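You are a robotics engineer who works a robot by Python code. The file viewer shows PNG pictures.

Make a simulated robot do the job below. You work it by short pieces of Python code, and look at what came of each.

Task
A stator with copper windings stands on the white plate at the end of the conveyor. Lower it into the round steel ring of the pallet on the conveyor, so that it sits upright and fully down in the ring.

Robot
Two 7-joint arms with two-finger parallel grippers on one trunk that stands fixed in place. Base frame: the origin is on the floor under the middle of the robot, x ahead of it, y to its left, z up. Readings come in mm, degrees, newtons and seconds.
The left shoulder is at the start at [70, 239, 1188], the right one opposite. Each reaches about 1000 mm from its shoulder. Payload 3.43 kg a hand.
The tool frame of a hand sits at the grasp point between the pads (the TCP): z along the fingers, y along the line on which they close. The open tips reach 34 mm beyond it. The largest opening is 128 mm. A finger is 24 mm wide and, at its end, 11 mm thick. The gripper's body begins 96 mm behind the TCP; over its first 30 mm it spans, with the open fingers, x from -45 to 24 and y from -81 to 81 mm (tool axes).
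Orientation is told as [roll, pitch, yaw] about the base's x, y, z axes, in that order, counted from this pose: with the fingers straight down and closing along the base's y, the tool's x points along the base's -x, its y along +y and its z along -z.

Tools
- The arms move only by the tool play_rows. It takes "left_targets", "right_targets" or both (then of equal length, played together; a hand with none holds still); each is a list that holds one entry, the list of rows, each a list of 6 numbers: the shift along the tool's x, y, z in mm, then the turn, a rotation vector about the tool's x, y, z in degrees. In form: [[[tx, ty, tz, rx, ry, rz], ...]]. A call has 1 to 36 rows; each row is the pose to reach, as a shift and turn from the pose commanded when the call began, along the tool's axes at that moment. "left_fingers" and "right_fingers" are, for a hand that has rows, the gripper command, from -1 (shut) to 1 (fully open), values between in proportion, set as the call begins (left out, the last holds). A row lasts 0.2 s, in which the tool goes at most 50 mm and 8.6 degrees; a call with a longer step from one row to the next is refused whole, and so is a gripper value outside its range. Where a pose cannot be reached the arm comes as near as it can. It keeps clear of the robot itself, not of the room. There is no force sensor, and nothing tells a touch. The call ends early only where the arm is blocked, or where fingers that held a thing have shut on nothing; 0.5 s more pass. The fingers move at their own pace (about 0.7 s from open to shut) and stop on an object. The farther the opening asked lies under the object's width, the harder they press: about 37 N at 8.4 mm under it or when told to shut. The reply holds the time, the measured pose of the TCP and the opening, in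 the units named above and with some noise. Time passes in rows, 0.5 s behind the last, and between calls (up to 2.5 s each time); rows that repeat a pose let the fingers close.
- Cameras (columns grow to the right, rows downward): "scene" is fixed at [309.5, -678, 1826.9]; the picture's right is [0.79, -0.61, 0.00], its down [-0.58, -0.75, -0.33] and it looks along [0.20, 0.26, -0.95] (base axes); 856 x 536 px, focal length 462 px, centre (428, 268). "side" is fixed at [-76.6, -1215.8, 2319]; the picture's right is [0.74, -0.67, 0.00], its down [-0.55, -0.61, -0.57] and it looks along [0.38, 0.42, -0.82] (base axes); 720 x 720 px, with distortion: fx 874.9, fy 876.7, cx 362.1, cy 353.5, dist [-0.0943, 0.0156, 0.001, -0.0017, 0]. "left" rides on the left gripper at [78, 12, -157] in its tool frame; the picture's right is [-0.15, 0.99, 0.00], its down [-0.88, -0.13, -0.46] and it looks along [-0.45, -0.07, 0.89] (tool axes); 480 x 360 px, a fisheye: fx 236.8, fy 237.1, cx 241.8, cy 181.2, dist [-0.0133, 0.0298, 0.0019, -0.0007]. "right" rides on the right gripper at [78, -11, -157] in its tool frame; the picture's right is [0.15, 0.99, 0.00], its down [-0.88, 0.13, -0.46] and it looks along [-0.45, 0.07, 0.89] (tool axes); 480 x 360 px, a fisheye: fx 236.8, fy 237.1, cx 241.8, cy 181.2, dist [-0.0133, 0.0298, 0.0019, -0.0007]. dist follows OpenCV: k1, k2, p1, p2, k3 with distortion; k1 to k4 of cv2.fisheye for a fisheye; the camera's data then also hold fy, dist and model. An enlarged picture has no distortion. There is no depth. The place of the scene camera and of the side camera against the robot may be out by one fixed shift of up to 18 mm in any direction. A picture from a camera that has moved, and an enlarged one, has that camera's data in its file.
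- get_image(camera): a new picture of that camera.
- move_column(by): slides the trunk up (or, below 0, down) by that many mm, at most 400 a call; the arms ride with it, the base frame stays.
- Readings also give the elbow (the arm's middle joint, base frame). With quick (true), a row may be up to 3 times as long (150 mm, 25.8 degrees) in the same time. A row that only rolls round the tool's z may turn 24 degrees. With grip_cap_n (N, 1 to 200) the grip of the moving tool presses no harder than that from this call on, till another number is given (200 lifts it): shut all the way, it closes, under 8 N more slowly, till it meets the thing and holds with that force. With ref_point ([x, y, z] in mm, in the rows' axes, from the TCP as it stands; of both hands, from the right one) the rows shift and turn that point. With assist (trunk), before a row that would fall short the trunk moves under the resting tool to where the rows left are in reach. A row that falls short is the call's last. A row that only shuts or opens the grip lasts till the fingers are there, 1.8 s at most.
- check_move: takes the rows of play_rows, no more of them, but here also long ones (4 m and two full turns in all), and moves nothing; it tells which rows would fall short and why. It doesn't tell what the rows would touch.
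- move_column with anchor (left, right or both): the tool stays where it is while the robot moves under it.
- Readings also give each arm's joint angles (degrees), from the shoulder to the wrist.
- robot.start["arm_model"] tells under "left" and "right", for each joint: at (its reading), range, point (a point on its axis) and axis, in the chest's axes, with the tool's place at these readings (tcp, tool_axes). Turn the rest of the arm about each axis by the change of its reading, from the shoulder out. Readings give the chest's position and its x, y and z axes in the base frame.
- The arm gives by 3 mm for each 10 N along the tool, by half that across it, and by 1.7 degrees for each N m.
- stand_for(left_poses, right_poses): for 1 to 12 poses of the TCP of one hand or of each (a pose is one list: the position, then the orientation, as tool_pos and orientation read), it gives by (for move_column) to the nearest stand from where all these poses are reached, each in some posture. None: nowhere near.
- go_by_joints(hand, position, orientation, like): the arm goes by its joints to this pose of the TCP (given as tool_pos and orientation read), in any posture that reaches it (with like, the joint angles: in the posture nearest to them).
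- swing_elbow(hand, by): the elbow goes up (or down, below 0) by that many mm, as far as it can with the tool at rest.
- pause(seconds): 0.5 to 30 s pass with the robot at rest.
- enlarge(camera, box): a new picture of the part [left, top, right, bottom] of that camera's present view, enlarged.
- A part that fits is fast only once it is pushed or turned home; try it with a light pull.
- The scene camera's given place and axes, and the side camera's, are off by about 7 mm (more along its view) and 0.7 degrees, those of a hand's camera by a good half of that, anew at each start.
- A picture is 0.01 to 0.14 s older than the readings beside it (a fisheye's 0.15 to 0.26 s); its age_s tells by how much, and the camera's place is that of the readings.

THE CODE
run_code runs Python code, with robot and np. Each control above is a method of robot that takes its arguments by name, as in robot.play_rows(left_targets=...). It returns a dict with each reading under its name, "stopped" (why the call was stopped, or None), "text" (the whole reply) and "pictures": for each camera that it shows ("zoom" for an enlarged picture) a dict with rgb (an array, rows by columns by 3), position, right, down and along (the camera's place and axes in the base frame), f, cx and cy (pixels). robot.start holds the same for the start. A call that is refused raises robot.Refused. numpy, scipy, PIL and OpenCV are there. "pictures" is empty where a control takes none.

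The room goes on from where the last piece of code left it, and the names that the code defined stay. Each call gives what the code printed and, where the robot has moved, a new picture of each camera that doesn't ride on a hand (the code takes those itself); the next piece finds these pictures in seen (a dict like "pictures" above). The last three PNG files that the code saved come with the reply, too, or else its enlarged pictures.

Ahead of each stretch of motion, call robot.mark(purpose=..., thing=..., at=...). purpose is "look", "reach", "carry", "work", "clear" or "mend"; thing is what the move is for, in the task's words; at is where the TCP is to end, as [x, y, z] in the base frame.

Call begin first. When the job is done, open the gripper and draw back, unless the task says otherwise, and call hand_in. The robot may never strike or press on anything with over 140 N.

Request:
begin()

```text
The code runs in /workdir/runs/start0.
t: 0.0
left_tool_pos: [691.1, -31.2, 1067.9]
left_orientation: [0.1, 0.1, 0.0]
left_opening: 128.0
left_joint angles: [94.9, 4.4, -78.1, 64.6, -91.0, 103.0, -119.5]
left_elbow: [495.8, 242.9, 1233.9]
right_tool_pos: [453.4, -535.5, 1036.9]
right_orientation: [0.1, 0.1, 0.0]
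right_opening: 128.0
right_joint angles: [-11.4, 112.3, 6.2, 112.0, 108.3, -76.5, 23.3]
right_elbow: [134.6, -635.1, 1346.5]
trunk travel left (down, up): [-668.0, 272.0]
chest position: [3.3, -3.1, 1188.0]
chest axes: [[1.0, 0.0, -0.0038], [0.0, 1.0, 0.0021], [0.0038, -0.0021, 1.0]]
at 0 s; pictures: scene, side
```

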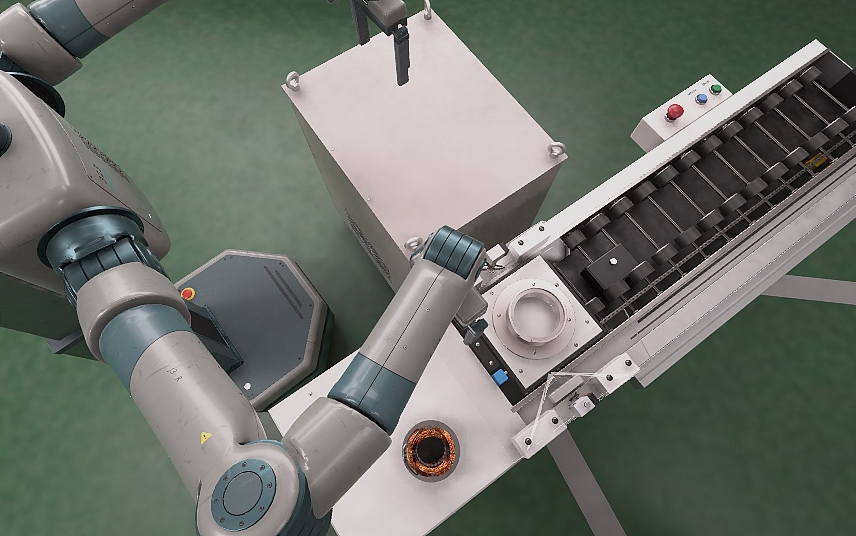

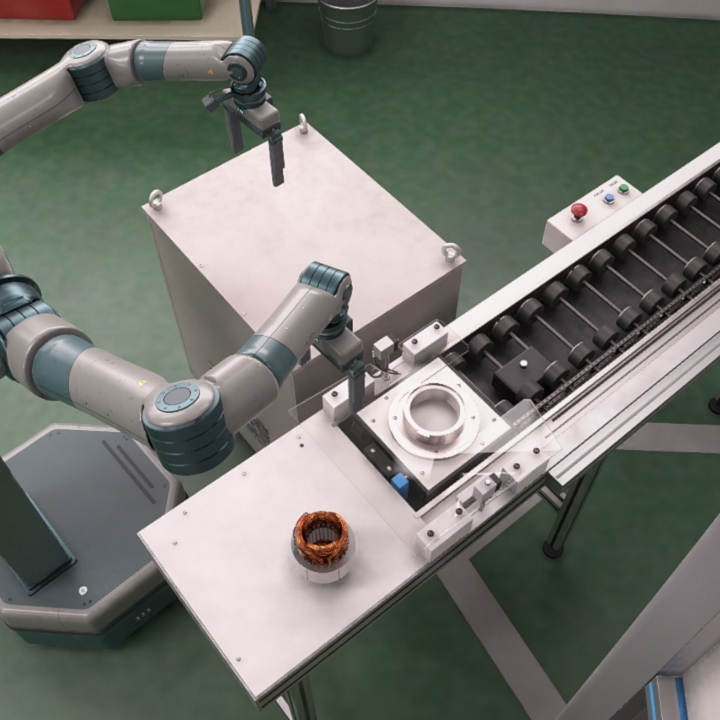

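```python
from PIL import Image
import cv2
print(robot.start.keys())
print(robot.start['arm_model'])
for k,v in robot.start['pictures'].items():
    print(k,{a:b for a,b in v.items() if a!='rgb'})
Z={}
def zoom(cam,box,name):
    r=robot.enlarge(camera=cam,box=box)
    p=r['pictures']['zoom']
    Z[name]=p
    Image.fromarray(p['rgb']).save(name+'.png')
    print(name,p['rgb'].shape,{a:b for a,b in p.items() if a!='rgb'})
    return p
zoom('scene',[386,406,476,496],'sc_st')
zoom('side',[272,495,372,595],'si_st')
zoom('scene',[470,250,620,400],'sc_ring')
```

```text
dict_keys(['stopped', 'text', 't', 'left_tool_pos', 'left_orientation', 'left_opening', 'left_joint angles', 'left_elbow', 'right_tool_pos', 'right_orientation', 'right_opening', 'right_joint angles', 'right_elbow', 'trunk travel left (down, up)', 'chest position', 'chest axes', 'pictures', 'arm_model'])
{'left': {'at': [94.85, 4.42, -78.14, 64.58, -90.95, 102.99, -119.46], 'range': [[-66.0, 170.0], [-23.0, 147.0], [-147.0, 147.0], [2.0, 144.0], [-164.0, 164.0], [-115.0, 115.0], [-172.0, 172.0]], 'point': [[65.5, 165.8, 0.3], [65.5, 242.0, 0.1], [193.1, 251.9, 11.4], [492.8, 243.2, 44.8], [572.7, 167.9, 69.2], [682.1, -26.2, 122.0], [682.4, -26.4, 67.0]], 'axis': [[0.0, -1.0, 0.0021], [-0.0884, 0.0021, 0.9961], [-0.9931, -0.0772, -0.088], [0.1023, -0.207, -0.973], [-0.4777, 0.8477, -0.2306], [0.8707, 0.4918, 0.004], [-0.0064, 0.0032, 1.0]], 'slides': [False, False, False, False, False, False, False], 'tcp': [683.6, -26.9, -114.0], 'tool_axes': [[-1.0, 0.0001, -0.0064], [0.0001, 1.0, -0.0032], [0.0064, -0.0032, -1.0]]}, 'right': {'at': [-11.42, 112.25, 6.16, 112.0, 108.26, -76.5, 23.29], 'range': [[-66.0, 170.0], [-23.0, 147.0], [-147.0, 147.0], [2.0, 144.0], [-164.0, 164.0], [-115.0, 115.0], [-172.0, 172.0]],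 'point': [[65.5, -160.7, 1.0], [65.5, -236.9, 1.1], [74.9, -355.7, 49.1], [129.4, -631.7, 158.0], [240.2, -617.9, 143.5], [445.0, -530.0, 91.1], [445.3, -530.2, 36.1]], 'axis': [[0.0, -1.0, 0.0021], [-0.981, 0.0004, 0.1943], [0.0736, -0.9247, 0.3735], [0.0735, 0.3785, 0.9227], [0.8946, 0.3839, -0.2288], [0.3955, -0.9184, 0.0056], [0.0067, -0.0032, -1.0]], 'slides': [False, False, False, False, False, False, False], 'tcp': [446.5, -530.8, -144.9], 'tool_axes': [[-1.0, -0.0002, -0.0067], [-0.0001, 1.0, -0.0032], [0.0067, -0.0032, -1.0]]}}
scene {'position': array([ 309.5, -678. , 1826.9]), 'right': array([ 0.7895, -0.6137,  0.    ]), 'down': array([-0.5803, -0.7465, -0.3255]), 'along': array([ 0.1998,  0.257 , -0.9456]), 'f': 462.4, 'cx': 428.0, 'cy': 268.0, 'age_s': 0.079}
right {'position': array([ 376.3, -545.5, 1193.5]), 'right': array([-0.1472,  0.9891,  0.002 ]), 'down': array([0.8812, 0.1303, 0.4544]), 'along': array([ 0.4492,  0.0686, -0.8908]), 'f': 236.8, 'cx': 241.8, 'cy': 181.2, 'fy': 237.1, 'dist': array([-0.0133,  0.0298,  0.0019, -0.0007]), 'model': 'fisheye', 'age_s': 0.194}
left {'position': array([ 613.6,  -19.9, 1224.3]), 'right': array([1.455e-01, 9.894e-01, 9.000e-04]), 'down': array([ 0.8816, -0.13  ,  0.4538]), 'along': array([ 0.4491, -0.0652, -0.8911]), 'f': 236.8, 'cx': 241.8, 'cy': 181.2, 'fy': 237.1, 'dist': array([-0.0133,  0.0298,  0.0019, -0.0007]), 'model': 'fisheye', 'age_s': 0.224}
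side {'position': array([  -76.6, -1215.8,  2319. ]), 'right': array([ 0.7404, -0.6721,  0.    ]), 'down': array([-0.5511, -0.6071, -0.5724]), 'along': array([ 0.3847,  0.4238, -0.82  ]), 'f': 874.9, 'cx': 362.1, 'cy': 353.5, 'fy': 876.7, 'dist': array([-0.0943,  0.0156,  0.001 , -0.0017,  0.    ]), 'model': 'radial', 'age_s': 0.09}
sc_st (536, 856, 3) {'position': array([ 309.5, -678. , 1826.9]), 'right': array([ 0.7895, -0.6137,  0.    ]), 'down': array([-0.5803, -0.7465, -0.3255]), 'along': array([ 0.1998,  0.257 , -0.9456]), 'f': 2753.6, 'cx': 410.1, 'cy': -821.9, 'age_s': 0.079}
si_st (720, 720, 3) {'position': array([  -76.6, -1215.8,  2319. ]), 'right': array([ 0.7404, -0.6721,  0.    ]), 'down': array([-0.5511, -0.6071, -0.5724]), 'along': array([ 0.3847,  0.4238, -0.82  ]), 'f': 6226.8, 'cx': 646.5, 'cy': -1007.3, 'age_s': 0.09}
sc_ring (536, 856, 3) {'position': array([ 309.5, -678. , 1826.9]), 'right': array([ 0.7895, -0.6137,  0.    ]), 'down': array([-0.5803, -0.7465, -0.3255]), 'along': array([ 0.1998,  0.257 , -0.9456]), 'f': 1652.2, 'cx': 9.9, 'cy': 64.3, 'age_s': 0.079}
at 0 s; pictures: sc_st.png, si_st.png, sc_ring.png
```

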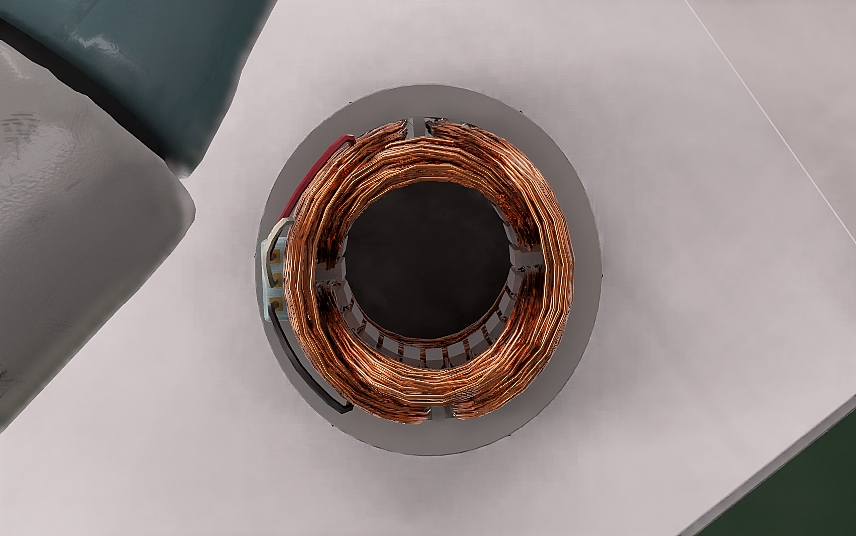

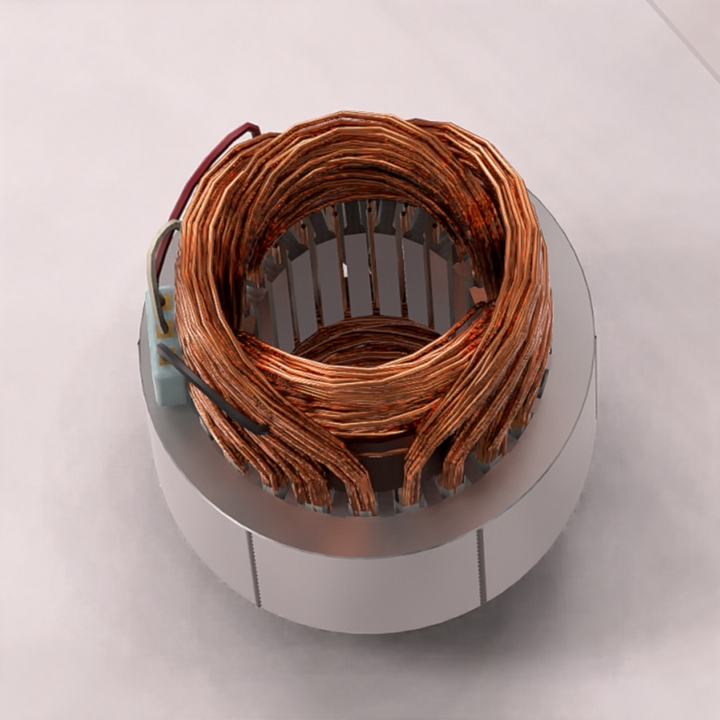

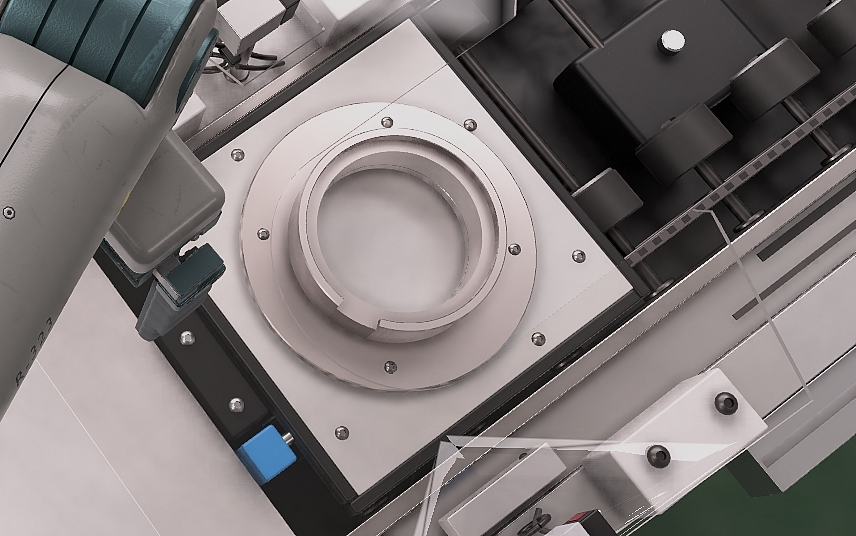

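```python
zoom('side',[378,362,490,474],'si_ring')
zoom('side',[280,290,580,590],'si_area')
r=robot.get_image(camera='right')
p=r['pictures']['right'];Z['r0']=p
Image.fromarray(p['rgb']).resize((960,720),Image.LANCZOS).save('r0.png')
```

```text
si_ring (720, 720, 3) {'position': array([  -76.6, -1215.8,  2319. ]), 'right': array([ 0.7404, -0.6721,  0.    ]), 'down': array([-0.5511, -0.6071, -0.5724]), 'along': array([ 0.3847,  0.4238, -0.82  ]), 'f': 5595.3, 'cx': -101.8, 'cy': -53.1, 'age_s': 0.09}
si_area (720, 720, 3) {'position': array([  -76.6, -1215.8,  2319. ]), 'right': array([ 0.7404, -0.6721,  0.    ]), 'down': array([-0.5511, -0.6071, -0.5724]), 'along': array([ 0.3847,  0.4238, -0.82  ]), 'f': 2075.1, 'cx': 195.7, 'cy': 152.2, 'age_s': 0.09}
at 0 s; pictures: si_ring.png, si_area.png, r0.png
```

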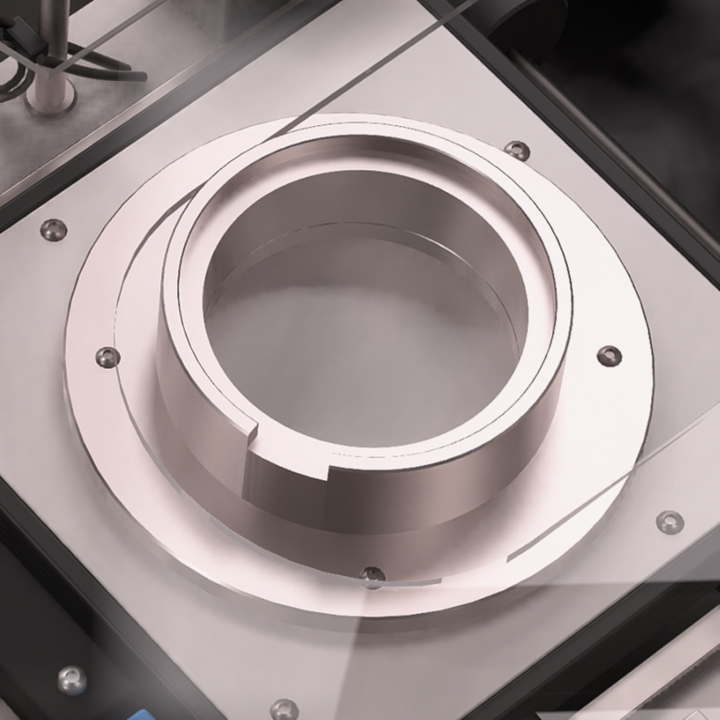

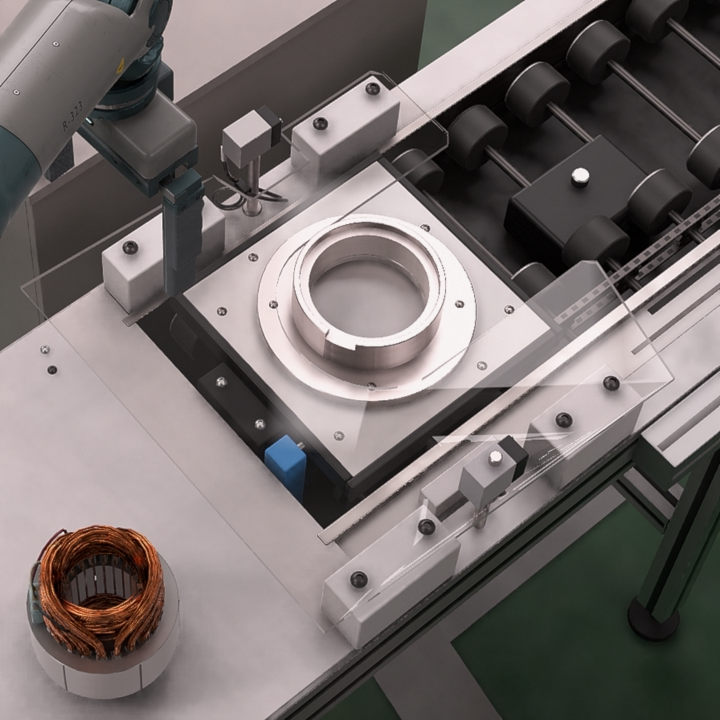

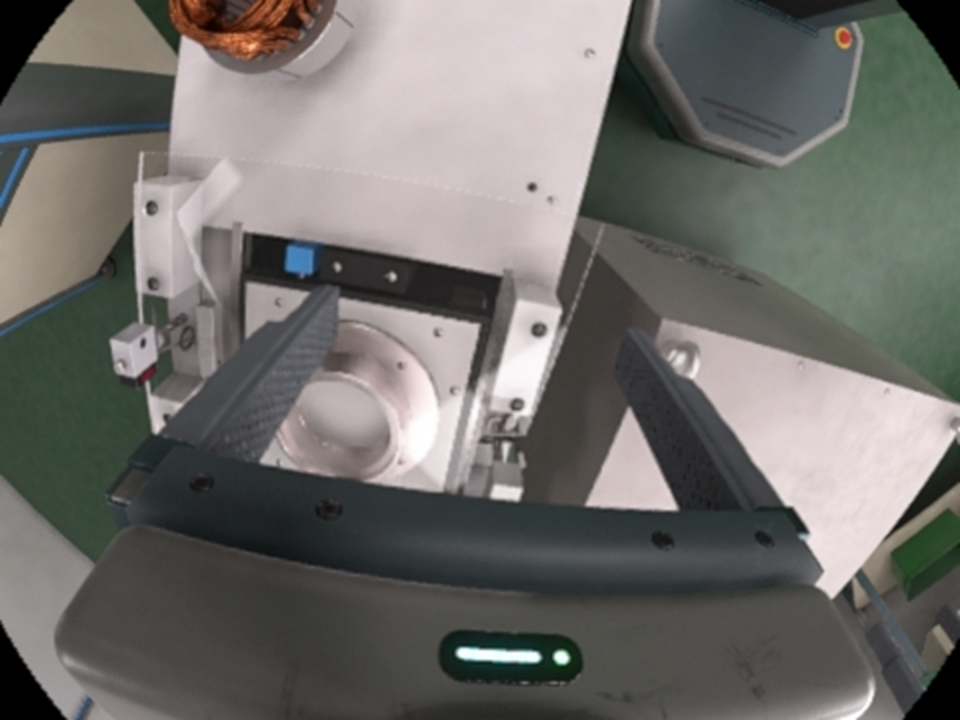

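```python
def ray(p,u,v):
    if p.get('model')=='fisheye':
        K=np.array([[p['f'],0,p['cx']],[0,p['fy'],p['cy']],[0,0,1.]])
        x,y=cv2.fisheye.undistortPoints(np.array([[[u,v]]],float),K,np.array(p['dist'],float))[0,0]
    elif p.get('model')=='radial':
        K=np.array([[p['f'],0,p['cx']],[0,p['fy'],p['cy']],[0,0,1.]])
        x,y=cv2.undistortPoints(np.array([[[u,v]]],float),K,np.array(p['dist'],float))[0,0]
    else:
        x=(u-p['cx'])/p['f'];y=(v-p['cy'])/p['f']
    d=p['right']*x+p['down']*y+p['along']
    return np.array(p['position'],float),d/np.linalg.norm(d)
def proj(p,X):
    X=np.atleast_2d(X)-p['position']
    c=np.stack([X@p['right'],X@p['down'],X@p['along']],1)
    if p.get('model')=='fisheye':
        K=np.array([[p['f'],0,p['cx']],[0,p['fy'],p['cy']],[0,0,1.]])
        return cv2.fisheye.projectPoints(c[None],np.zeros(3),np.zeros(3),K,np.array(p['dist'],float))[0][0]
    if p.get('model')=='radial':
        K=np.array([[p['f'],0,p['cx']],[0,p['fy'],p['cy']],[0,0,1.]])
        return cv2.projectPoints(c,np.zeros(3),np.zeros(3),K,np.array(p['dist'],float))[0][:,0]
    return np.stack([c[:,0]/c[:,2]*p['f']+p['cx'],c[:,1]/c[:,2]*p['f']+p['cy']],1)
def tri(*obs):
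    A=np.zeros((3,3));b=np.zeros(3);R=[]
    for p,u,v in obs:
        o,d=ray(p,u,v);M=np.eye(3)-np.outer(d,d);A+=M;b+=M@o;R.append((o,M))
    X=np.linalg.solve(A,b)
    return X.round(1),[round(float(np.linalg.norm(M@(X-o))),1) for o,M in R]
def onz(p,u,v,z):
    o,d=ray(p,u,v);return o+d*(z-o[2])/d[2]
pts={'A':((237,155),(222,311)),'C':((470,125),(425,229)),'D':((263,234),(273,304)),'E':((514,249),(459,304)),'F':((578,256),(509,310)),'G':((538,339),(482,366)),'H':((390,367),(371,386)),'I':((342,433),(339,436)),'J':((187,339),(221,382)),'K':((236,405),(260,424)),'b1':((657,456),(564,420)),'b2':((726,403),(611,383)),'stop':((672,41),(580,176))}
for k,(a,b) in pts.items(): print(k,tri((Z['sc_ring'],*a),(Z['si_area'],*b)))
print('stator',tri((Z['sc_st'],428,270),(Z['si_st'],368,357)))
print('ring',tri((Z['sc_ring'],402,230),(Z['si_ring'],367,296)))
for k,uv in {'A':(438,332),'I':(279,301),'J':(391,276),'K':(337,266),'D':(401,365)}.items():
    a,b=pts[k]
    print(k,tri((Z['sc_ring'],*a),(Z['si_area'],*b),(Z['r0'],uv[0]/2-.25,uv[1]/2-.25)))
zoom('scene',[440,200,680,480],'sc_area')
zoom('right',[50,60,310,255],'r0z')
zoom('right',[70,0,190,90],'r0st')
```

```text
A (array([ 625.8, -509.3,  649.3]), [22.4, 22.4])
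C (array([ 748.7, -612.5,  766.5]), [1.8, 1.8])
D (array([ 586.3, -585.7,  785.5]), [1.1, 1.1])
E (array([ 707.1, -691.9,  782.5]), [2.1, 2.1])
F (array([ 741. , -721. ,  770.5]), [2.3, 2.3])
G (array([ 682.3, -744. ,  772.9]), [2.2, 2.2])
H (array([ 592.5, -699. ,  786.5]), [1.8, 1.8])
I (array([ 543.9, -711.2,  777. ]), [1.8, 1.8])
J (array([ 506.6, -606.7,  773.3]), [1.1, 1.1])
K (array([ 504.2, -657.5,  772.7]), [1.3, 1.3])
b1 (array([ 674.5, -835.8,  815.2]), [2.4, 2.4])
b2 (array([ 729. , -838.9,  815.6]), [3.0, 3.0])
stop (array([ 920. , -652.3,  725.9]), [2.7, 2.7])
stator (array([ 285. , -716.3,  844.1]), [1.8, 1.8])
ring (array([ 645.6, -640.1,  823.3]), [1.4, 1.4])
A (array([ 585.2, -546. ,  748.9]), [35.2, 20.8, 21.0])
I (array([ 539.3, -714.5,  794.3]), [3.9, 4.0, 2.6])
J (array([ 505.3, -609.4,  782.9]), [1.5, 3.1, 2.9])
K (array([ 501.9, -660.3,  784.4]), [2.4, 3.1, 2.4])
D (array([ 581.7, -590.6,  804.5]), [2.8, 4.6, 3.9])
sc_area (536, 856, 3) {'position': array([ 309.5, -678. , 1826.9]), 'right': array([ 0.7895, -0.6137,  0.    ]), 'down': array([-0.5803, -0.7465, -0.3255]), 'along': array([ 0.1998,  0.257 , -0.9456]), 'f': 885.1, 'cx': 175.3, 'cy': 130.2, 'age_s': 0.079}
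r0z (480, 480, 3) {'position': array([ 376.3, -545.5, 1193.5]), 'right': array([-0.1472,  0.9891,  0.002 ]), 'down': array([0.8812, 0.1303, 0.4544]), 'along': array([ 0.4492,  0.0686, -0.8908]), 'f': 320.2, 'cx': 375.1, 'cy': 291.3, 'age_s': 0.194}
r0st (480, 480, 3) {'position': array([ 376.3, -545.5, 1193.5]), 'right': array([-0.1472,  0.9891,  0.002 ]), 'down': array([0.8812, 0.1303, 0.4544]), 'along': array([ 0.4492,  0.0686, -0.8908]), 'f': 523.2, 'cx': 602.5, 'cy': 665.3, 'age_s': 0.194}
at 0 s; pictures: sc_area.png, r0z.png, r0st.png
```

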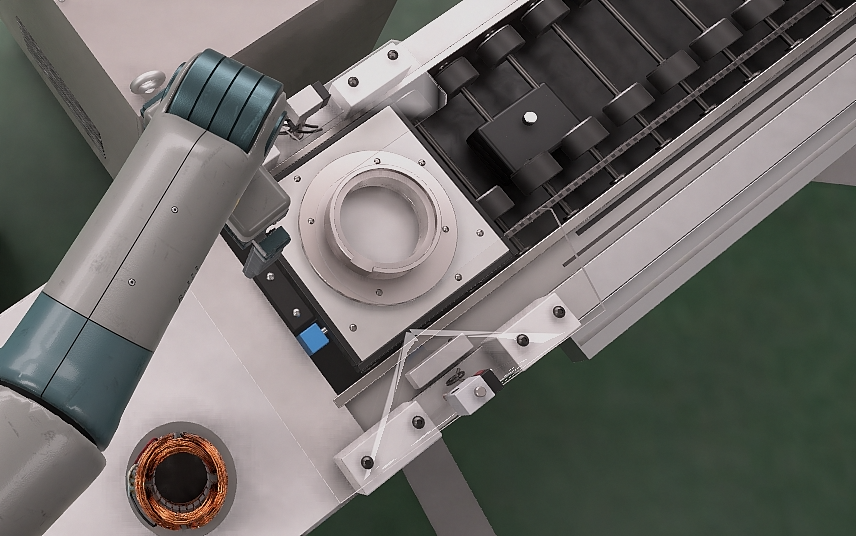

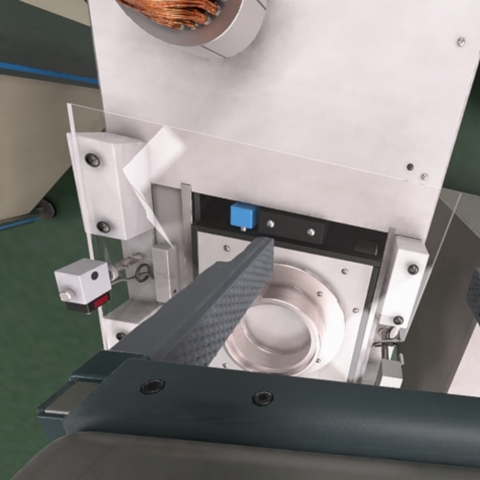

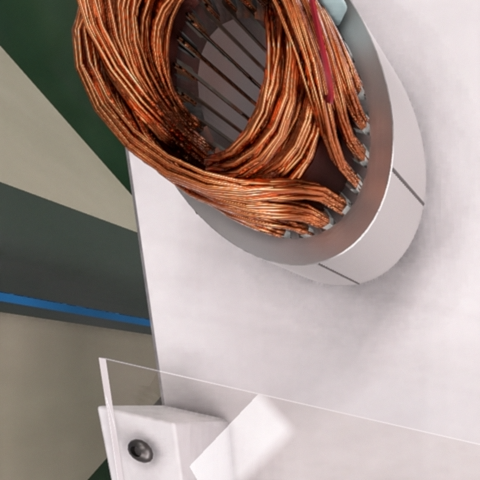

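```python
from scipy.spatial.transform import Rotation as Rot
R0=np.diag([-1.,1,-1])
def toolR(o): return Rot.from_euler('xyz',o,degrees=True).as_matrix()@R0
def fingerpts(pos,ori,op):
    R=toolR(ori);out=[]
    for s in (-1,1):
        for x in (-12,12):
            for t in (0,11):
                out.append(np.array(pos)+R@np.array([x,s*(op/2+t),34]))
    return np.array(out)
def draw(p,Xs,name,col=(0,255,0),r=2):
    im=p['rgb'].copy()
    for u,v in proj(p,Xs):
        if abs(u)<5000 and abs(v)<5000: cv2.circle(im,(int(round(u)),int(round(v))),r,col,-1)
    Image.fromarray(im).save(name+'.png')
S=robot.start
FL=fingerpts(S['left_tool_pos'],S['left_orientation'],128);FR=fingerpts(S['right_tool_pos'],S['right_orientation'],128)
draw(zoom('scene',[335,0,435,95],'sc_fl'),FL,'sc_fl')
draw(zoom('scene',[430,280,520,370],'sc_fr'),FR,'sc_fr')
draw(zoom('side',[295,310,415,430],'si_fr'),FR,'si_fr')
```

```text
sc_fl (536, 856, 3) {'position': array([ 309.5, -678. , 1826.9]), 'right': array([ 0.7895, -0.6137,  0.    ]), 'down': array([-0.5803, -0.7465, -0.3255]), 'along': array([ 0.1998,  0.257 , -0.9456]), 'f': 2608.7, 'cx': 670.6, 'cy': 1512.1, 'age_s': 0.079}
sc_fr (536, 856, 3) {'position': array([ 309.5, -678. , 1826.9]), 'right': array([ 0.7895, -0.6137,  0.    ]), 'down': array([-0.5803, -0.7465, -0.3255]), 'along': array([ 0.1998,  0.257 , -0.9456]), 'f': 2753.6, 'cx': 148.1, 'cy': -71.5, 'age_s': 0.079}
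si_fr (720, 720, 3) {'position': array([  -76.6, -1215.8,  2319. ]), 'right': array([ 0.7404, -0.6721,  0.    ]), 'down': array([-0.5511, -0.6071, -0.5724]), 'along': array([ 0.3847,  0.4238, -0.82  ]), 'f': 5244.6, 'cx': 402.5, 'cy': 261.3, 'age_s': 0.09}
at 0 s; pictures: sc_fl.png, sc_fr.png, si_fr.png
```

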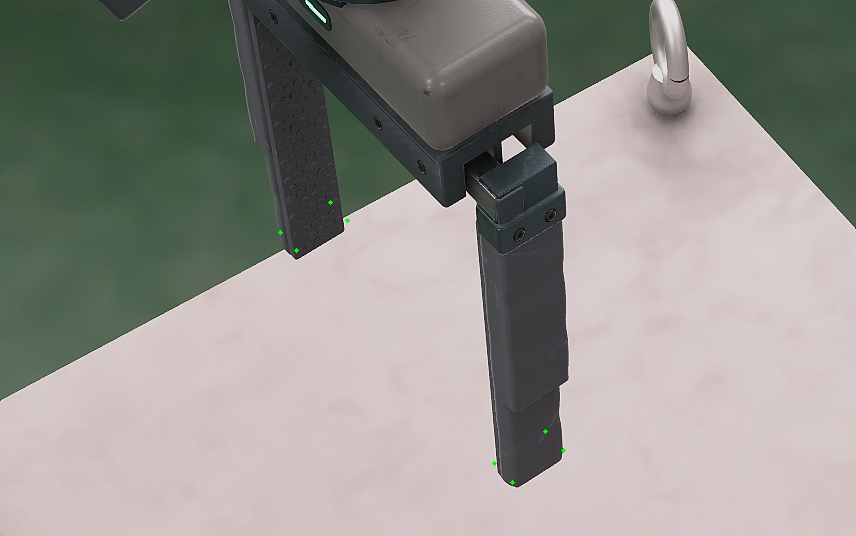

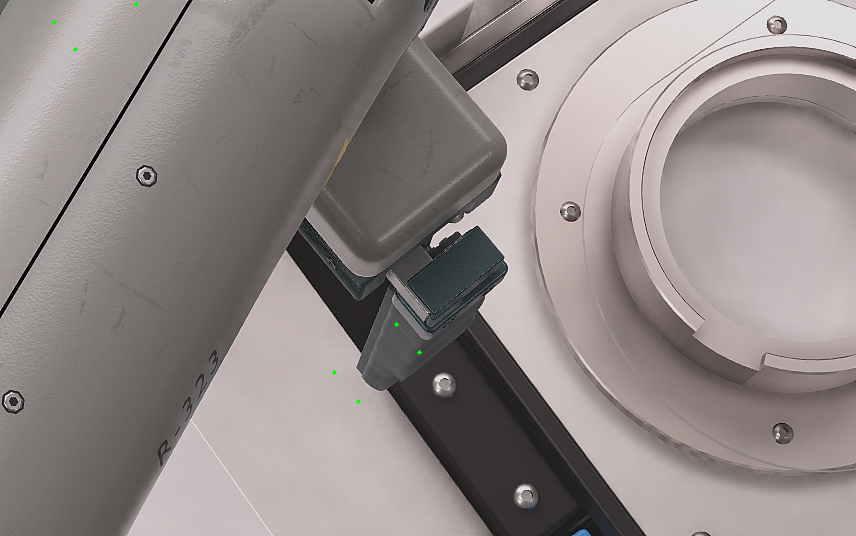

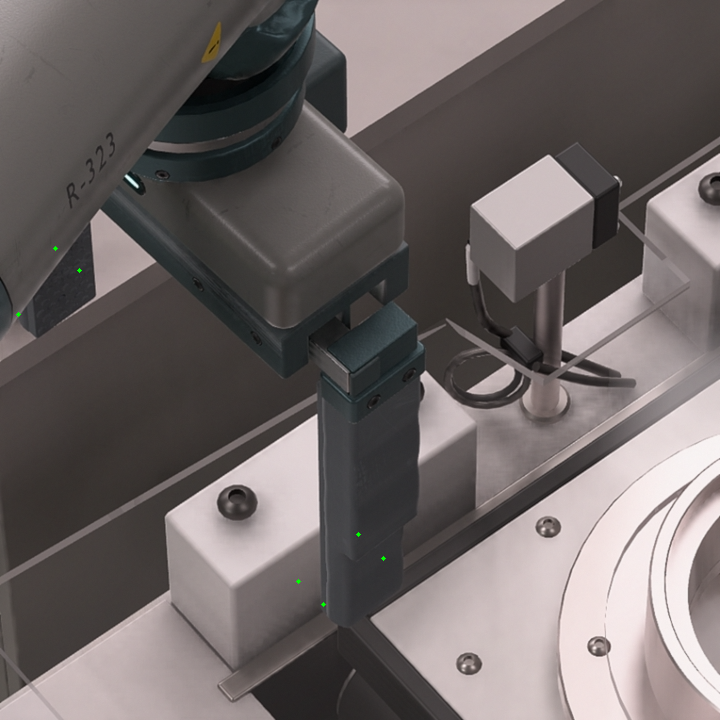

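```python
draw(zoom('side',[195,80,315,200],'si_fl'),FL,'si_fl')
draw(zoom('right',[120,105,240,225],'r0a'),FR,'r0a')
draw(zoom('right',[245,80,375,230],'r0b'),FR,'r0b')
```

```text
si_fl (720, 720, 3) {'position': array([  -76.6, -1215.8,  2319. ]), 'right': array([ 0.7404, -0.6721,  0.    ]), 'down': array([-0.5511, -0.6071, -0.5724]), 'along': array([ 0.3847,  0.4238, -0.82  ]), 'f': 5129.0, 'cx': 993.6, 'cy': 1620.9, 'age_s': 0.09}
r0a (480, 480, 3) {'position': array([ 376.3, -545.5, 1193.5]), 'right': array([-0.1472,  0.9891,  0.002 ]), 'down': array([0.8812, 0.1303, 0.4544]), 'along': array([ 0.4492,  0.0686, -0.8908]), 'f': 825.3, 'cx': 486.0, 'cy': 306.8, 'age_s': 0.194}
r0b (480, 480, 3) {'position': array([ 376.3, -545.5, 1193.5]), 'right': array([-0.1472,  0.9891,  0.002 ]), 'down': array([0.8812, 0.1303, 0.4544]), 'along': array([ 0.4492,  0.0686, -0.8908]), 'f': 639.9, 'cx': 18.3, 'cy': 329.4, 'age_s': 0.194}
at 0 s; pictures: si_fl.png, r0a.png, r0b.png
```

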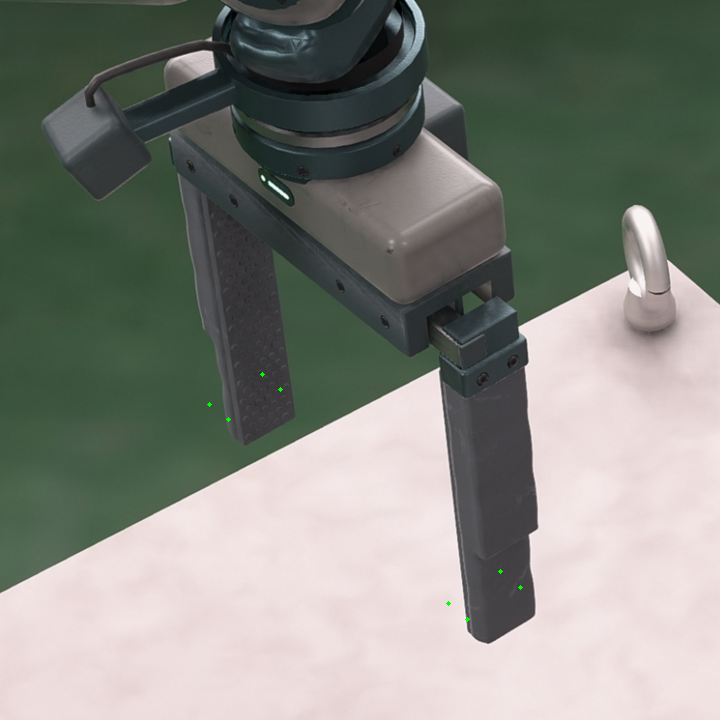

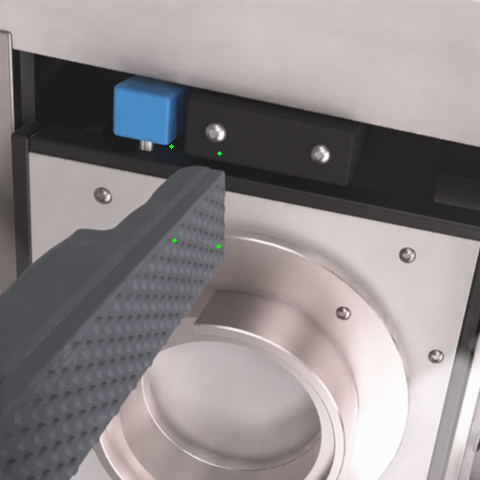

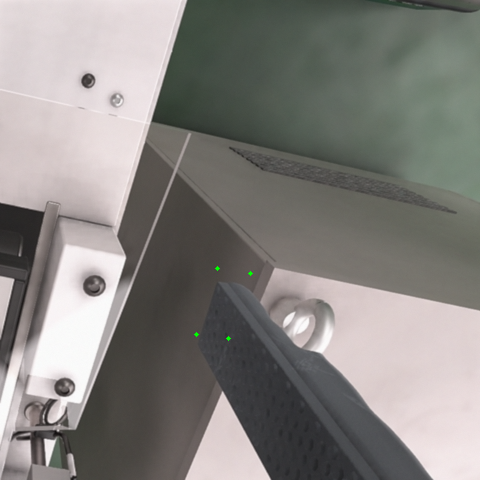

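```python
from scipy.optimize import least_squares
CAM={k:('scene' if k.startswith('sc') else 'side' if k.startswith('si') else 'right') for k in Z}
POSE={k:(np.array(S['right_tool_pos']),toolR(S['right_orientation'])) for k in Z}
LP=(np.array(S['left_tool_pos']),toolR(S['left_orientation']))
def corr(name,P):
    p=dict(Z[name]);c=CAM[name];e=P[c]
    if c=='right':
        Rt=POSE[name][1];t=Rt@e[:3];Q=Rot.from_rotvec(Rt@e[3:],degrees=True).as_matrix()
    else:
        t=e[:3]+P['shift'];Q=Rot.from_rotvec(e[3:],degrees=True).as_matrix()
    p['position']=p['position']+t
    for a in('right','down','along'):p[a]=Q@p[a]
    return p
h=lambda u,v:(u/2-.25,v/2-.25)
W={ # world points
'A':[('sc_ring',237,155),('sc_fr',527,79),('si_ring',53,230),('si_fr',547,527),('r0a',436,356)],
'A2':[('si_fr',468,663),('r0a',408,255)],
'C':[('sc_ring',470,125),('si_ring',516,151)],
'D':[('sc_fr',570,211),('si_ring',107,357),('r0a',344,313)],
'E':[('sc_ring',514,249),('si_ring',609,355)],
'F':[('sc_ring',578,256),('si_area',509,310)],
'G':[('sc_ring',538,339),('si_ring',669,522)],
'H':[('sc_fr',782,433),('si_ring',372,577)],
'I':[('sc_ring',342,433),('si_ring',283,711),('r0a',103,195)],
'J':[('sc_fr',443,385),('si_area',221,382),('r0a',320,154)],
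'K':[('sc_fr',525,496),('si_ring',72,680),('r0a',215,132)],
'b1':[('sc_ring',657,456),('si_area',564,420)],
'b2':[('sc_ring',726,403),('si_area',611,383)],
'b3':[('sc_area',418,422),('si_area',427,526),('r0z',103,227)],
'b4':[('sc_area',367,462),('si_area',359,579),('r0st',140,450)],
'b5':[('si_fr',237,502),('r0b',94,285)],
'b6':[('sc_area',353,82),('si_area',320,123)],
'b7':[('sc_area',392,55),('si_area',372,89)],
'p1':[('si_area',52,370),('r0b',88,80)],
'p2':[('si_area',45,349),('r0b',117,100)],
'stop':[('sc_ring',672,41),('si_area',580,176)],
'cab':[('sc_fl',689,46),('si_fl',671,260)],
}
# tool points: (hand, fn(g), name,u,v)   g=[w,xs,y1,y2,zs,t]
def tip(sx,sy,outer=0,op=128): return lambda g:np.array([sx*g[0],sy*(op/2+outer*g[5]),34])
def scr(i): return lambda g:np.array([g[1],[-g[3],-g[2],g[2],g[3]][i],g[4]])
T=[('L',tip(1,1),'sc_fl',297,259),('L',tip(-1,1),'sc_fl',344,231),('L',tip(1,-1,1),'sc_fl',516,487),('L',tip(-1,-1,1),'sc_fl',562,459),
('L',tip(1,1),'si_fl',246,444),('L',tip(-1,1),'si_fl',295,417),('L',tip(1,-1,1),'si_fl',489,643),('L',tip(-1,-1,1),'si_fl',535,615),
('R',tip(1,1),'si_fr',37,339),('R',tip(-1,1),'si_fr',95,296),('R',tip(1,-1,1),'si_fr',346,627),('R',tip(-1,-1,1),'si_fr',401,588),
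('R',tip(1,-1,1),'sc_fr',381,391),('R',tip(1,-1),'sc_fr',358,367),
('R',tip(1,-1),'r0a',225,172),('R',tip(-1,-1),'r0a',224,251),('R',tip(1,1),'r0b',219,283),('R',tip(-1,1),'r0b',197,340),
('L',scr(2),'sc_fl',274,16),('L',scr(1),'sc_fl',377,122),('L',scr(0),'sc_fl',421,167),
('L',scr(3),'si_fl',191,165),('L',scr(2),'si_fl',233,201),('L',scr(1),'si_fl',340,286),('L',scr(0),'si_fl',385,321),
('R',scr(1),'si_fr',198,285),('R',scr(0),'si_fr',257,339),
('R',scr(0),'r0',*h(201,483)),('R',scr(1),'r0',*h(329,509)),('R',scr(2),'r0',*h(663,541)),('R',scr(3),'r0',*h(764,538))]
def unpack(x):
    P={'scene':x[0:6],'side':x[6:12],'right':x[12:18],'shift':x[18:21],'g':x[21:27]}
    P['W']={k:x[27+3*i:30+3*i] for i,k in enumerate(W)}
    return P
def res(x):
    P=unpack(x);C={n:corr(n,P) for n in CAM};r=[]
    for k,obs in W.items():
        for n,u,v in obs: r+=list((proj(C[n],P['W'][k])[0]-(u,v))/1.0)
    for hd,fn,n,u,v in T:
        o,Rt=LP if hd=='L' else POSE[n]
        r+=list((proj(C[n],o+Rt@fn(P['g']))[0]-(u,v))/(1 if n=='r0' else 2.5))
    for c in('scene','side'): r+=list(P[c][:3]/5)+list(P[c][3:]/0.45)
    r+=list(P['right'][:3]/2.5)+list(P['right'][3:]/0.25)+list(P['shift']/8)
    for grp in(['A','A2','C','F','G','I'],['D','E','H'],['b1','b2','b3','b4','b5','b6','b7'],['J','K']):
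        z=np.array([P['W'][k][2] for k in grp]);r+=list((z-z.mean())/0.5)
    return np.array(r)
def solve():
    x0=np.r_[np.zeros(21),[11,24,30,60,-100,10],np.concatenate([tri(*[(Z[n],u,v) for n,u,v in o])[0] for o in W.values()])]
    s=least_squares(res,x0,loss='soft_l1');P=unpack(s.x)
    np.set_printoptions(precision=2,suppress=True,linewidth=150)
    for k in('scene','side','right','shift','g'):print(k,P[k])
    print('rms',np.sqrt(np.mean(s.fun**2)),np.abs(s.fun).max())
    sd=np.sqrt(np.diag(np.linalg.inv(s.jac.T@s.jac)))
    for i,(k,v) in enumerate(P['W'].items()):print(k,v,sd[27+3*i:30+3*i])
    return P,s
P,s=solve()
print(s.fun.round(1))
print('stator',tri((corr('sc_st',P),428,270),(corr('si_st',P),368,357)))
print('ring',tri((corr('sc_ring',P),402,230),(corr('si_ring',P),367,296)))
```

```text
scene [-1.86 -0.73  3.82  0.05 -0.05 -0.63]
side [-0.11  2.13 -3.66  0.2  -0.32  0.01]
right [ 2.45 -2.46 -1.37 -0.22  0.41 -0.23]
shift [-5.9   3.47  0.21]
g [  10.79   22.97   28.96   52.9  -104.23   11.1 ]
rms 0.4041308611801805 1.630904778780518
A [ 597.23 -538.21  810.6 ] [0.97 0.68 1.83]
A2 [ 540.89 -559.66  810.62] [0.92 0.72 1.83]
C [ 727.99 -616.35  810.71] [1.33 0.85 1.85]
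D [ 573.23 -588.17  820.8 ] [0.94 0.69 1.84]
E [ 689.37 -692.68  820.92] [1.27 0.91 1.89]
F [ 721.41 -721.35  810.64] [1.41 1.06 1.85]
G [ 664.97 -742.85  810.71] [1.22 0.98 1.84]
H [ 579.14 -698.63  820.93] [0.99 0.84 1.85]
I [ 531.57 -709.56  810.72] [0.9  0.84 1.73]
J [ 496.59 -607.33  805.72] [0.93 0.69 1.81]
K [ 493.62 -657.34  805.64] [0.9  0.73 1.72]
b1 [ 657.28 -832.4   850.46] [1.21 1.19 1.61]
b2 [ 710.63 -835.94  850.53] [1.31 1.21 1.61]
b3 [ 510.96 -823.65  850.56] [0.99 1.14 1.56]
b4 [ 441.61 -819.36  850.52] [0.89 1.11 1.49]
b5 [ 509.45 -480.07  850.57] [0.79 0.79 1.61]
b6 [ 717.18 -494.34  850.54] [1.34 1.05 1.61]
b7 [ 777.45 -498.12  850.51] [1.47 1.08 1.61]
p1 [ 404.51 -498.89  792.56] [1.06 1.02 3.27]
p2 [ 412.84 -479.65  793.1 ] [1.11 1.18 3.61]
stop [ 892.54 -656.61  773.38] [2.76 1.2  4.36]
cab [1024.98  218.74  810.24] [21.18 26.56 28.73]
[ 0.2 -0.1 -0.1  0.6 -0.3 -0.1  0.4 -0.4  0.1 -0.2  0.  -0.3 -0.2 -0.3 -0.2 -0.3  0.1  0.1 -0.3 -0.1  0.1 -0.2 -0.5 -0.1  0.1 -0.3 -0.   0.2  0.
  0.2 -0.1 -0.3 -0.3 -0.2  0.2  0.1  0.1 -0.2 -0.1  0.2 -0.8 -0.3  0.3  0.2 -0.1  0.1  0.3 -0.1  0.2 -0.2  0.2 -0.6  0.5  0.3 -0.3 -0.2  0.2 -0.
  0.5  0.2 -0.8 -0.2 -0.2  0.1  0.2 -0.1  0.5 -0.  -0.4  0.3  0.1  0.2  0.   0.3 -0.5  0.2 -0.1  0.5  0.   0.3  0.3  0.4  0.  -0.3 -0.   0.2  0.2
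  0.2 -0.1 -0.2  0.3 -0.   0.1 -0.1  0.2 -0.   0.1 -0.1 -0.1  0.1  0.2 -0.1  0.1 -0.  -0.1  0.   0.2 -0.4 -0.6 -0.1 -0.2  0.3 -0.3 -0.1  0.4 -0.2
 -0.5 -0.2 -0.9  0.2 -0.3 -0.1  1.3 -0.4 -0.2  1.1  0.1  1.  -0.  -0.3 -0.4  1.  -0.7 -0.9  0.2  0.2  0.2  1.4 -1.4 -0.2  0.1  0.3  0.2  0.3  0.3
 -0.   0.2 -0.2  0.4  0.7  0.6 -0.   0.  -0.2 -0.2  0.   0.1 -0.1 -0.4 -0.2 -0.1 -0.3 -0.3  0.  -0.1 -0.3  0.5  0.5 -0.4 -0.1  0.8  0.1 -0.1 -1.4
 -0.   0.4 -0.7  0.4 -0.7  0.   1.  -1.  -0.5 -0.9  1.6 -0.9 -0.7  0.4  0.  -0.1 -0.1  0.1 -0.1  0.1  0.1 -0.2  0.1  0.1 -0.1  0.   0.1 -0.   0.1
  0.  -0.   0.1 -0.1]
stator (array([ 279.7, -712.7,  868.2]), [0.0, 0.0])
ring (array([ 630. , -641.8,  859.1]), [0.0, 0.0])
at 0 s; pictures: none, as the robot has not moved
```

```python
from scipy.ndimage import map_coordinates,gaussian_filter
def circ(c,r,z,a=None):
    a=np.radians(np.arange(0,360,4) if a is None else np.asarray(a,float))
    return np.stack([c[0]+r*np.cos(a),c[1]+r*np.sin(a),np.full(len(a),z)],1)
def fitc(obs,x0,fix=None):
    def f(x):
        r=[]
        c=x[:2] if fix is None else fix
        for n,L in obs.items():
            p=corr(n,P)
            for u,v in L: r.append(np.linalg.norm(onz(p,u,v,x[3])[:2]-c)-x[2])
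        return r
    s=least_squares(f,x0);print(s.x,np.abs(s.fun).max());return s.x
st=fitc({'sc_st':[(428,84),(602,270),(430,456),(254,270),(350,102),(521,112),(509,435),(332,424)],'si_st':[(138,358),(595,338),(368,558),(248,529),(480,528),(530,193)]},[280,-713,56,868])
sb=fitc({'si_st':[(258,607),(484,604),(372,633),(160,485)],'r0st':[(425,205),(358,283)]},[280,-713,56,835],fix=st[:2])
ri=fitc({'si_ring':[(178,295),(557,297),(365,134)],'sc_ring':[(307,225),(499,232),(400,137),(405,322)]},[630,-642,57,859])
ro=fitc({'si_ring':[(163,295),(573,297),(365,122),(370,471)],'sc_ring':[(298,225),(507,232),(400,128),(405,331)]},[630,-642,62,859])
rs=fitc({'si_ring':[(203,308),(529,310),(362,170),(368,448)],'sc_ring':[(317,225),(482,235),(400,152),(402,313)]},[630,-642,49,849])
for n in('si_ring','sc_ring'):draw(corr(n,P),np.r_[circ(ri,*ri[2:]),circ(rs,*rs[2:]),circ(ri,ri[2],rs[3])],n,r=1)
draw(corr('si_st',P),np.r_[circ(st,*st[2:]),circ(st,*sb[2:])],'si_st',r=1)
```

```text
[ 280.61 -711.43   56.02  875.21] 0.4796711374871805
[ 280.   4959.64   55.88  824.44] 0.4268537180685925
[ 630.87 -641.11   57.45  860.19] 0.5269912352910069
[ 631.61 -640.72   62.69  857.95] 0.14466573377327308
[ 631.12 -641.03   49.97  850.77] 0.0796765585403989
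at 0 s; pictures: si_ring.png, sc_ring.png, si_st.png
```

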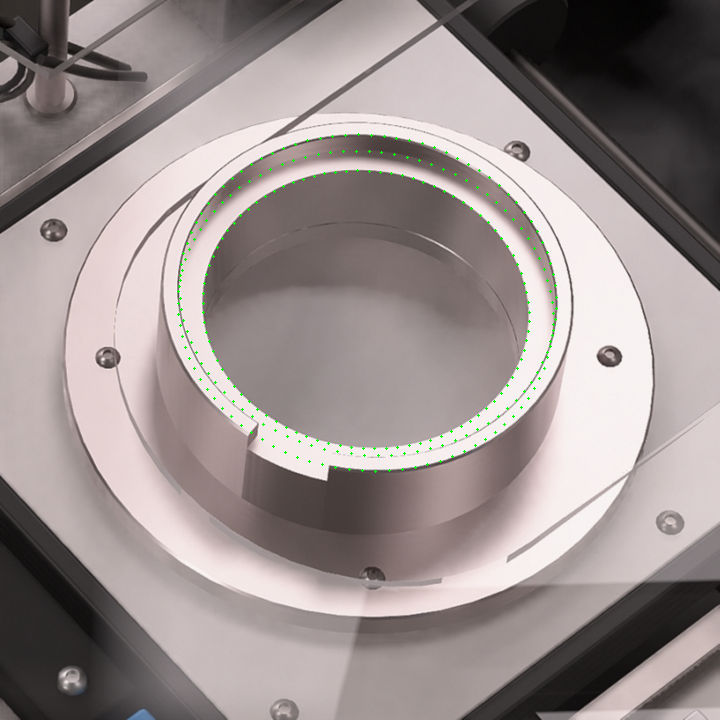

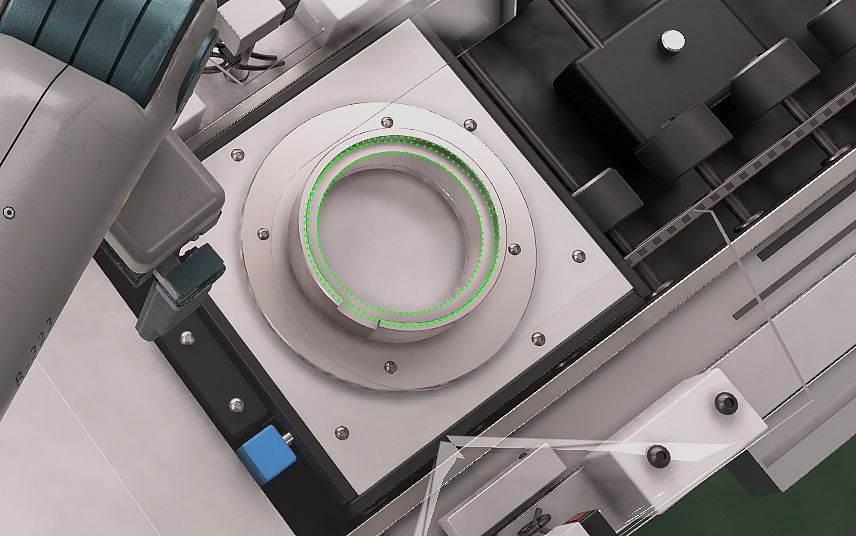

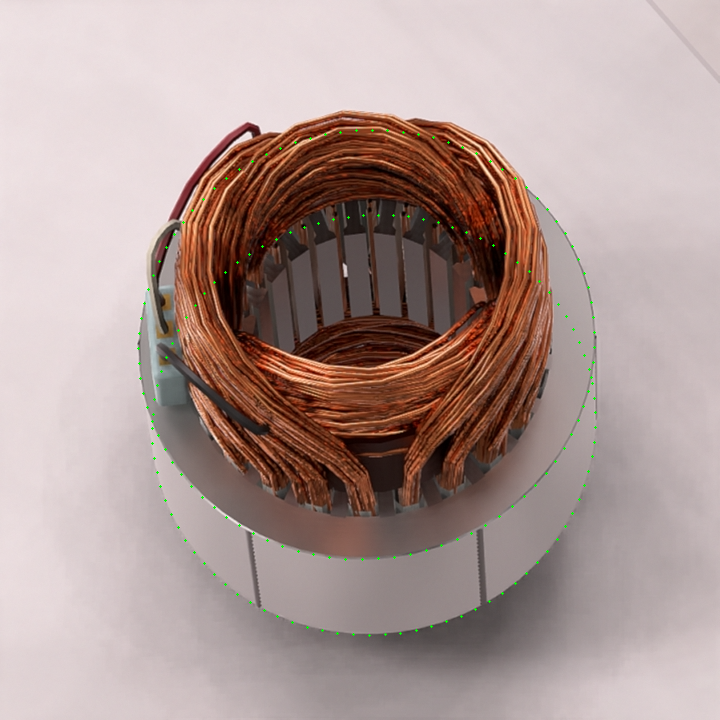

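```python
def edges(name,c,r,z,angs,sign=0,half=4,sig=0.8):
    p=corr(name,P);g=gaussian_filter(p['rgb'].astype(float).mean(2),sig)
    a=proj(p,circ(c,r,z,angs));b=proj(p,circ(c,r+1,z,angs));out=[]
    for q,w in zip(a,b):
        n=(w-q)/np.linalg.norm(w-q);t=np.arange(-half,half+.01,.1)
        if not(half<q[0]<g.shape[1]-half-1 and half<q[1]<g.shape[0]-half-1):continue
        I=map_coordinates(g,[q[1]+t*n[1],q[0]+t*n[0]],order=3,prefilter=False);d=np.gradient(I)*10
        d=np.abs(d) if sign==0 else d*sign
        i=d.argmax()
        if d[i]>3 and 2<i<len(t)-3: out.append(q+t[i]*n)
    return out
def fitc(obs,x0,fix={},v=True):
    C={n:corr(n,P) for n in obs};R=[ray(C[n],u,v_) for n,L in obs.items() for u,v_ in L]
    O=np.array([a for a,b in R]);D=np.array([b for a,b in R])
    free=[i for i in range(4) if i not in fix]
    def full(y):
        x=np.zeros(4);x[free]=y
        for k,val in fix.items():x[k]=val
        return x
    def f(y):
        x=full(y);X=O+D*((x[3]-O[:,2])/D[:,2])[:,None]
        return np.linalg.norm(X[:,:2]-x[:2],axis=1)-x[2]
    s=least_squares(f,np.array(x0,float)[free],loss='cauchy',f_scale=0.15)
    if v:print(full(s.x),len(R),np.median(np.abs(s.fun)).round(3))
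    return full(s.x)
A=np.arange(0,360,3)
for it in range(2):
    st=fitc({'sc_st':edges('sc_st',st,*st[2:],A,1),'si_st':edges('si_st',st,*st[2:],np.arange(150,365,3)),'r0st':edges('r0st',st,*st[2:],np.arange(20,150,3))},st)
    sb=fitc({'si_st':edges('si_st',st,st[2],sb[3],np.arange(180,290,3),-1),'r0st':edges('r0st',st,st[2],sb[3],np.arange(20,100,3),-1)},sb,{0:st[0],1:st[1],2:st[2]})
    ri=fitc({'si_ring':edges('si_ring',ri,*ri[2:],A,1,3),'sc_ring':edges('sc_ring',ri,*ri[2:],A,1,2),'sc_fr':edges('sc_fr',ri,*ri[2:],A,1,3)},ri)
    rs=fitc({'si_ring':edges('si_ring',rs,*rs[2:],A,1,3),'sc_ring':edges('sc_ring',rs,*rs[2:],A,0,2)},rs)
print('wind top',tri((corr('sc_st',P),350,138),(corr('si_st',P),255,128),(corr('r0st',P),328,98)))
print(robot.stand_for(right_poses=[[280.5,-711.5,965,0,0,0],[280.5,-711.5,876,0,0,0],[631,-641,970,0,0,0],[631,-641,898,0,0,0]])['text'])
def tl(d): return list(R0.T@np.array(d,float))+[0,0,0]
p0=np.array(S['right_tool_pos'])
print(robot.check_move(right_targets=[[tl(np.array(q)-p0) for q in([280.5,-711.5,965],[280.5,-711.5,876],[280.5,-711.5,980],[631,-641,980],[631,-641,898])]])['text'])
```

```text
[ 280.63 -711.53   55.91  876.13] 230 0.13
[ 280.63 -711.53   55.91  825.48] 60 0.045
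[ 631.43 -640.43   58.08  857.88] 216 0.046
[ 631.57 -640.33   49.99  849.83] 227 0.047
[ 280.64 -711.55   55.9   876.09] 230 0.13
[ 280.64 -711.55   55.9   825.5 ] 62 0.054
[ 631.45 -640.4    58.11  857.76] 286 0.058
[ 631.59 -640.32   49.99  849.8 ] 227 0.046
wind top (array([ 285.8, -665.9,  916.6]), [0.4, 0.1, 0.4])
by: 0.0
every row is in reach
at 0 s; pictures: scene, side
```

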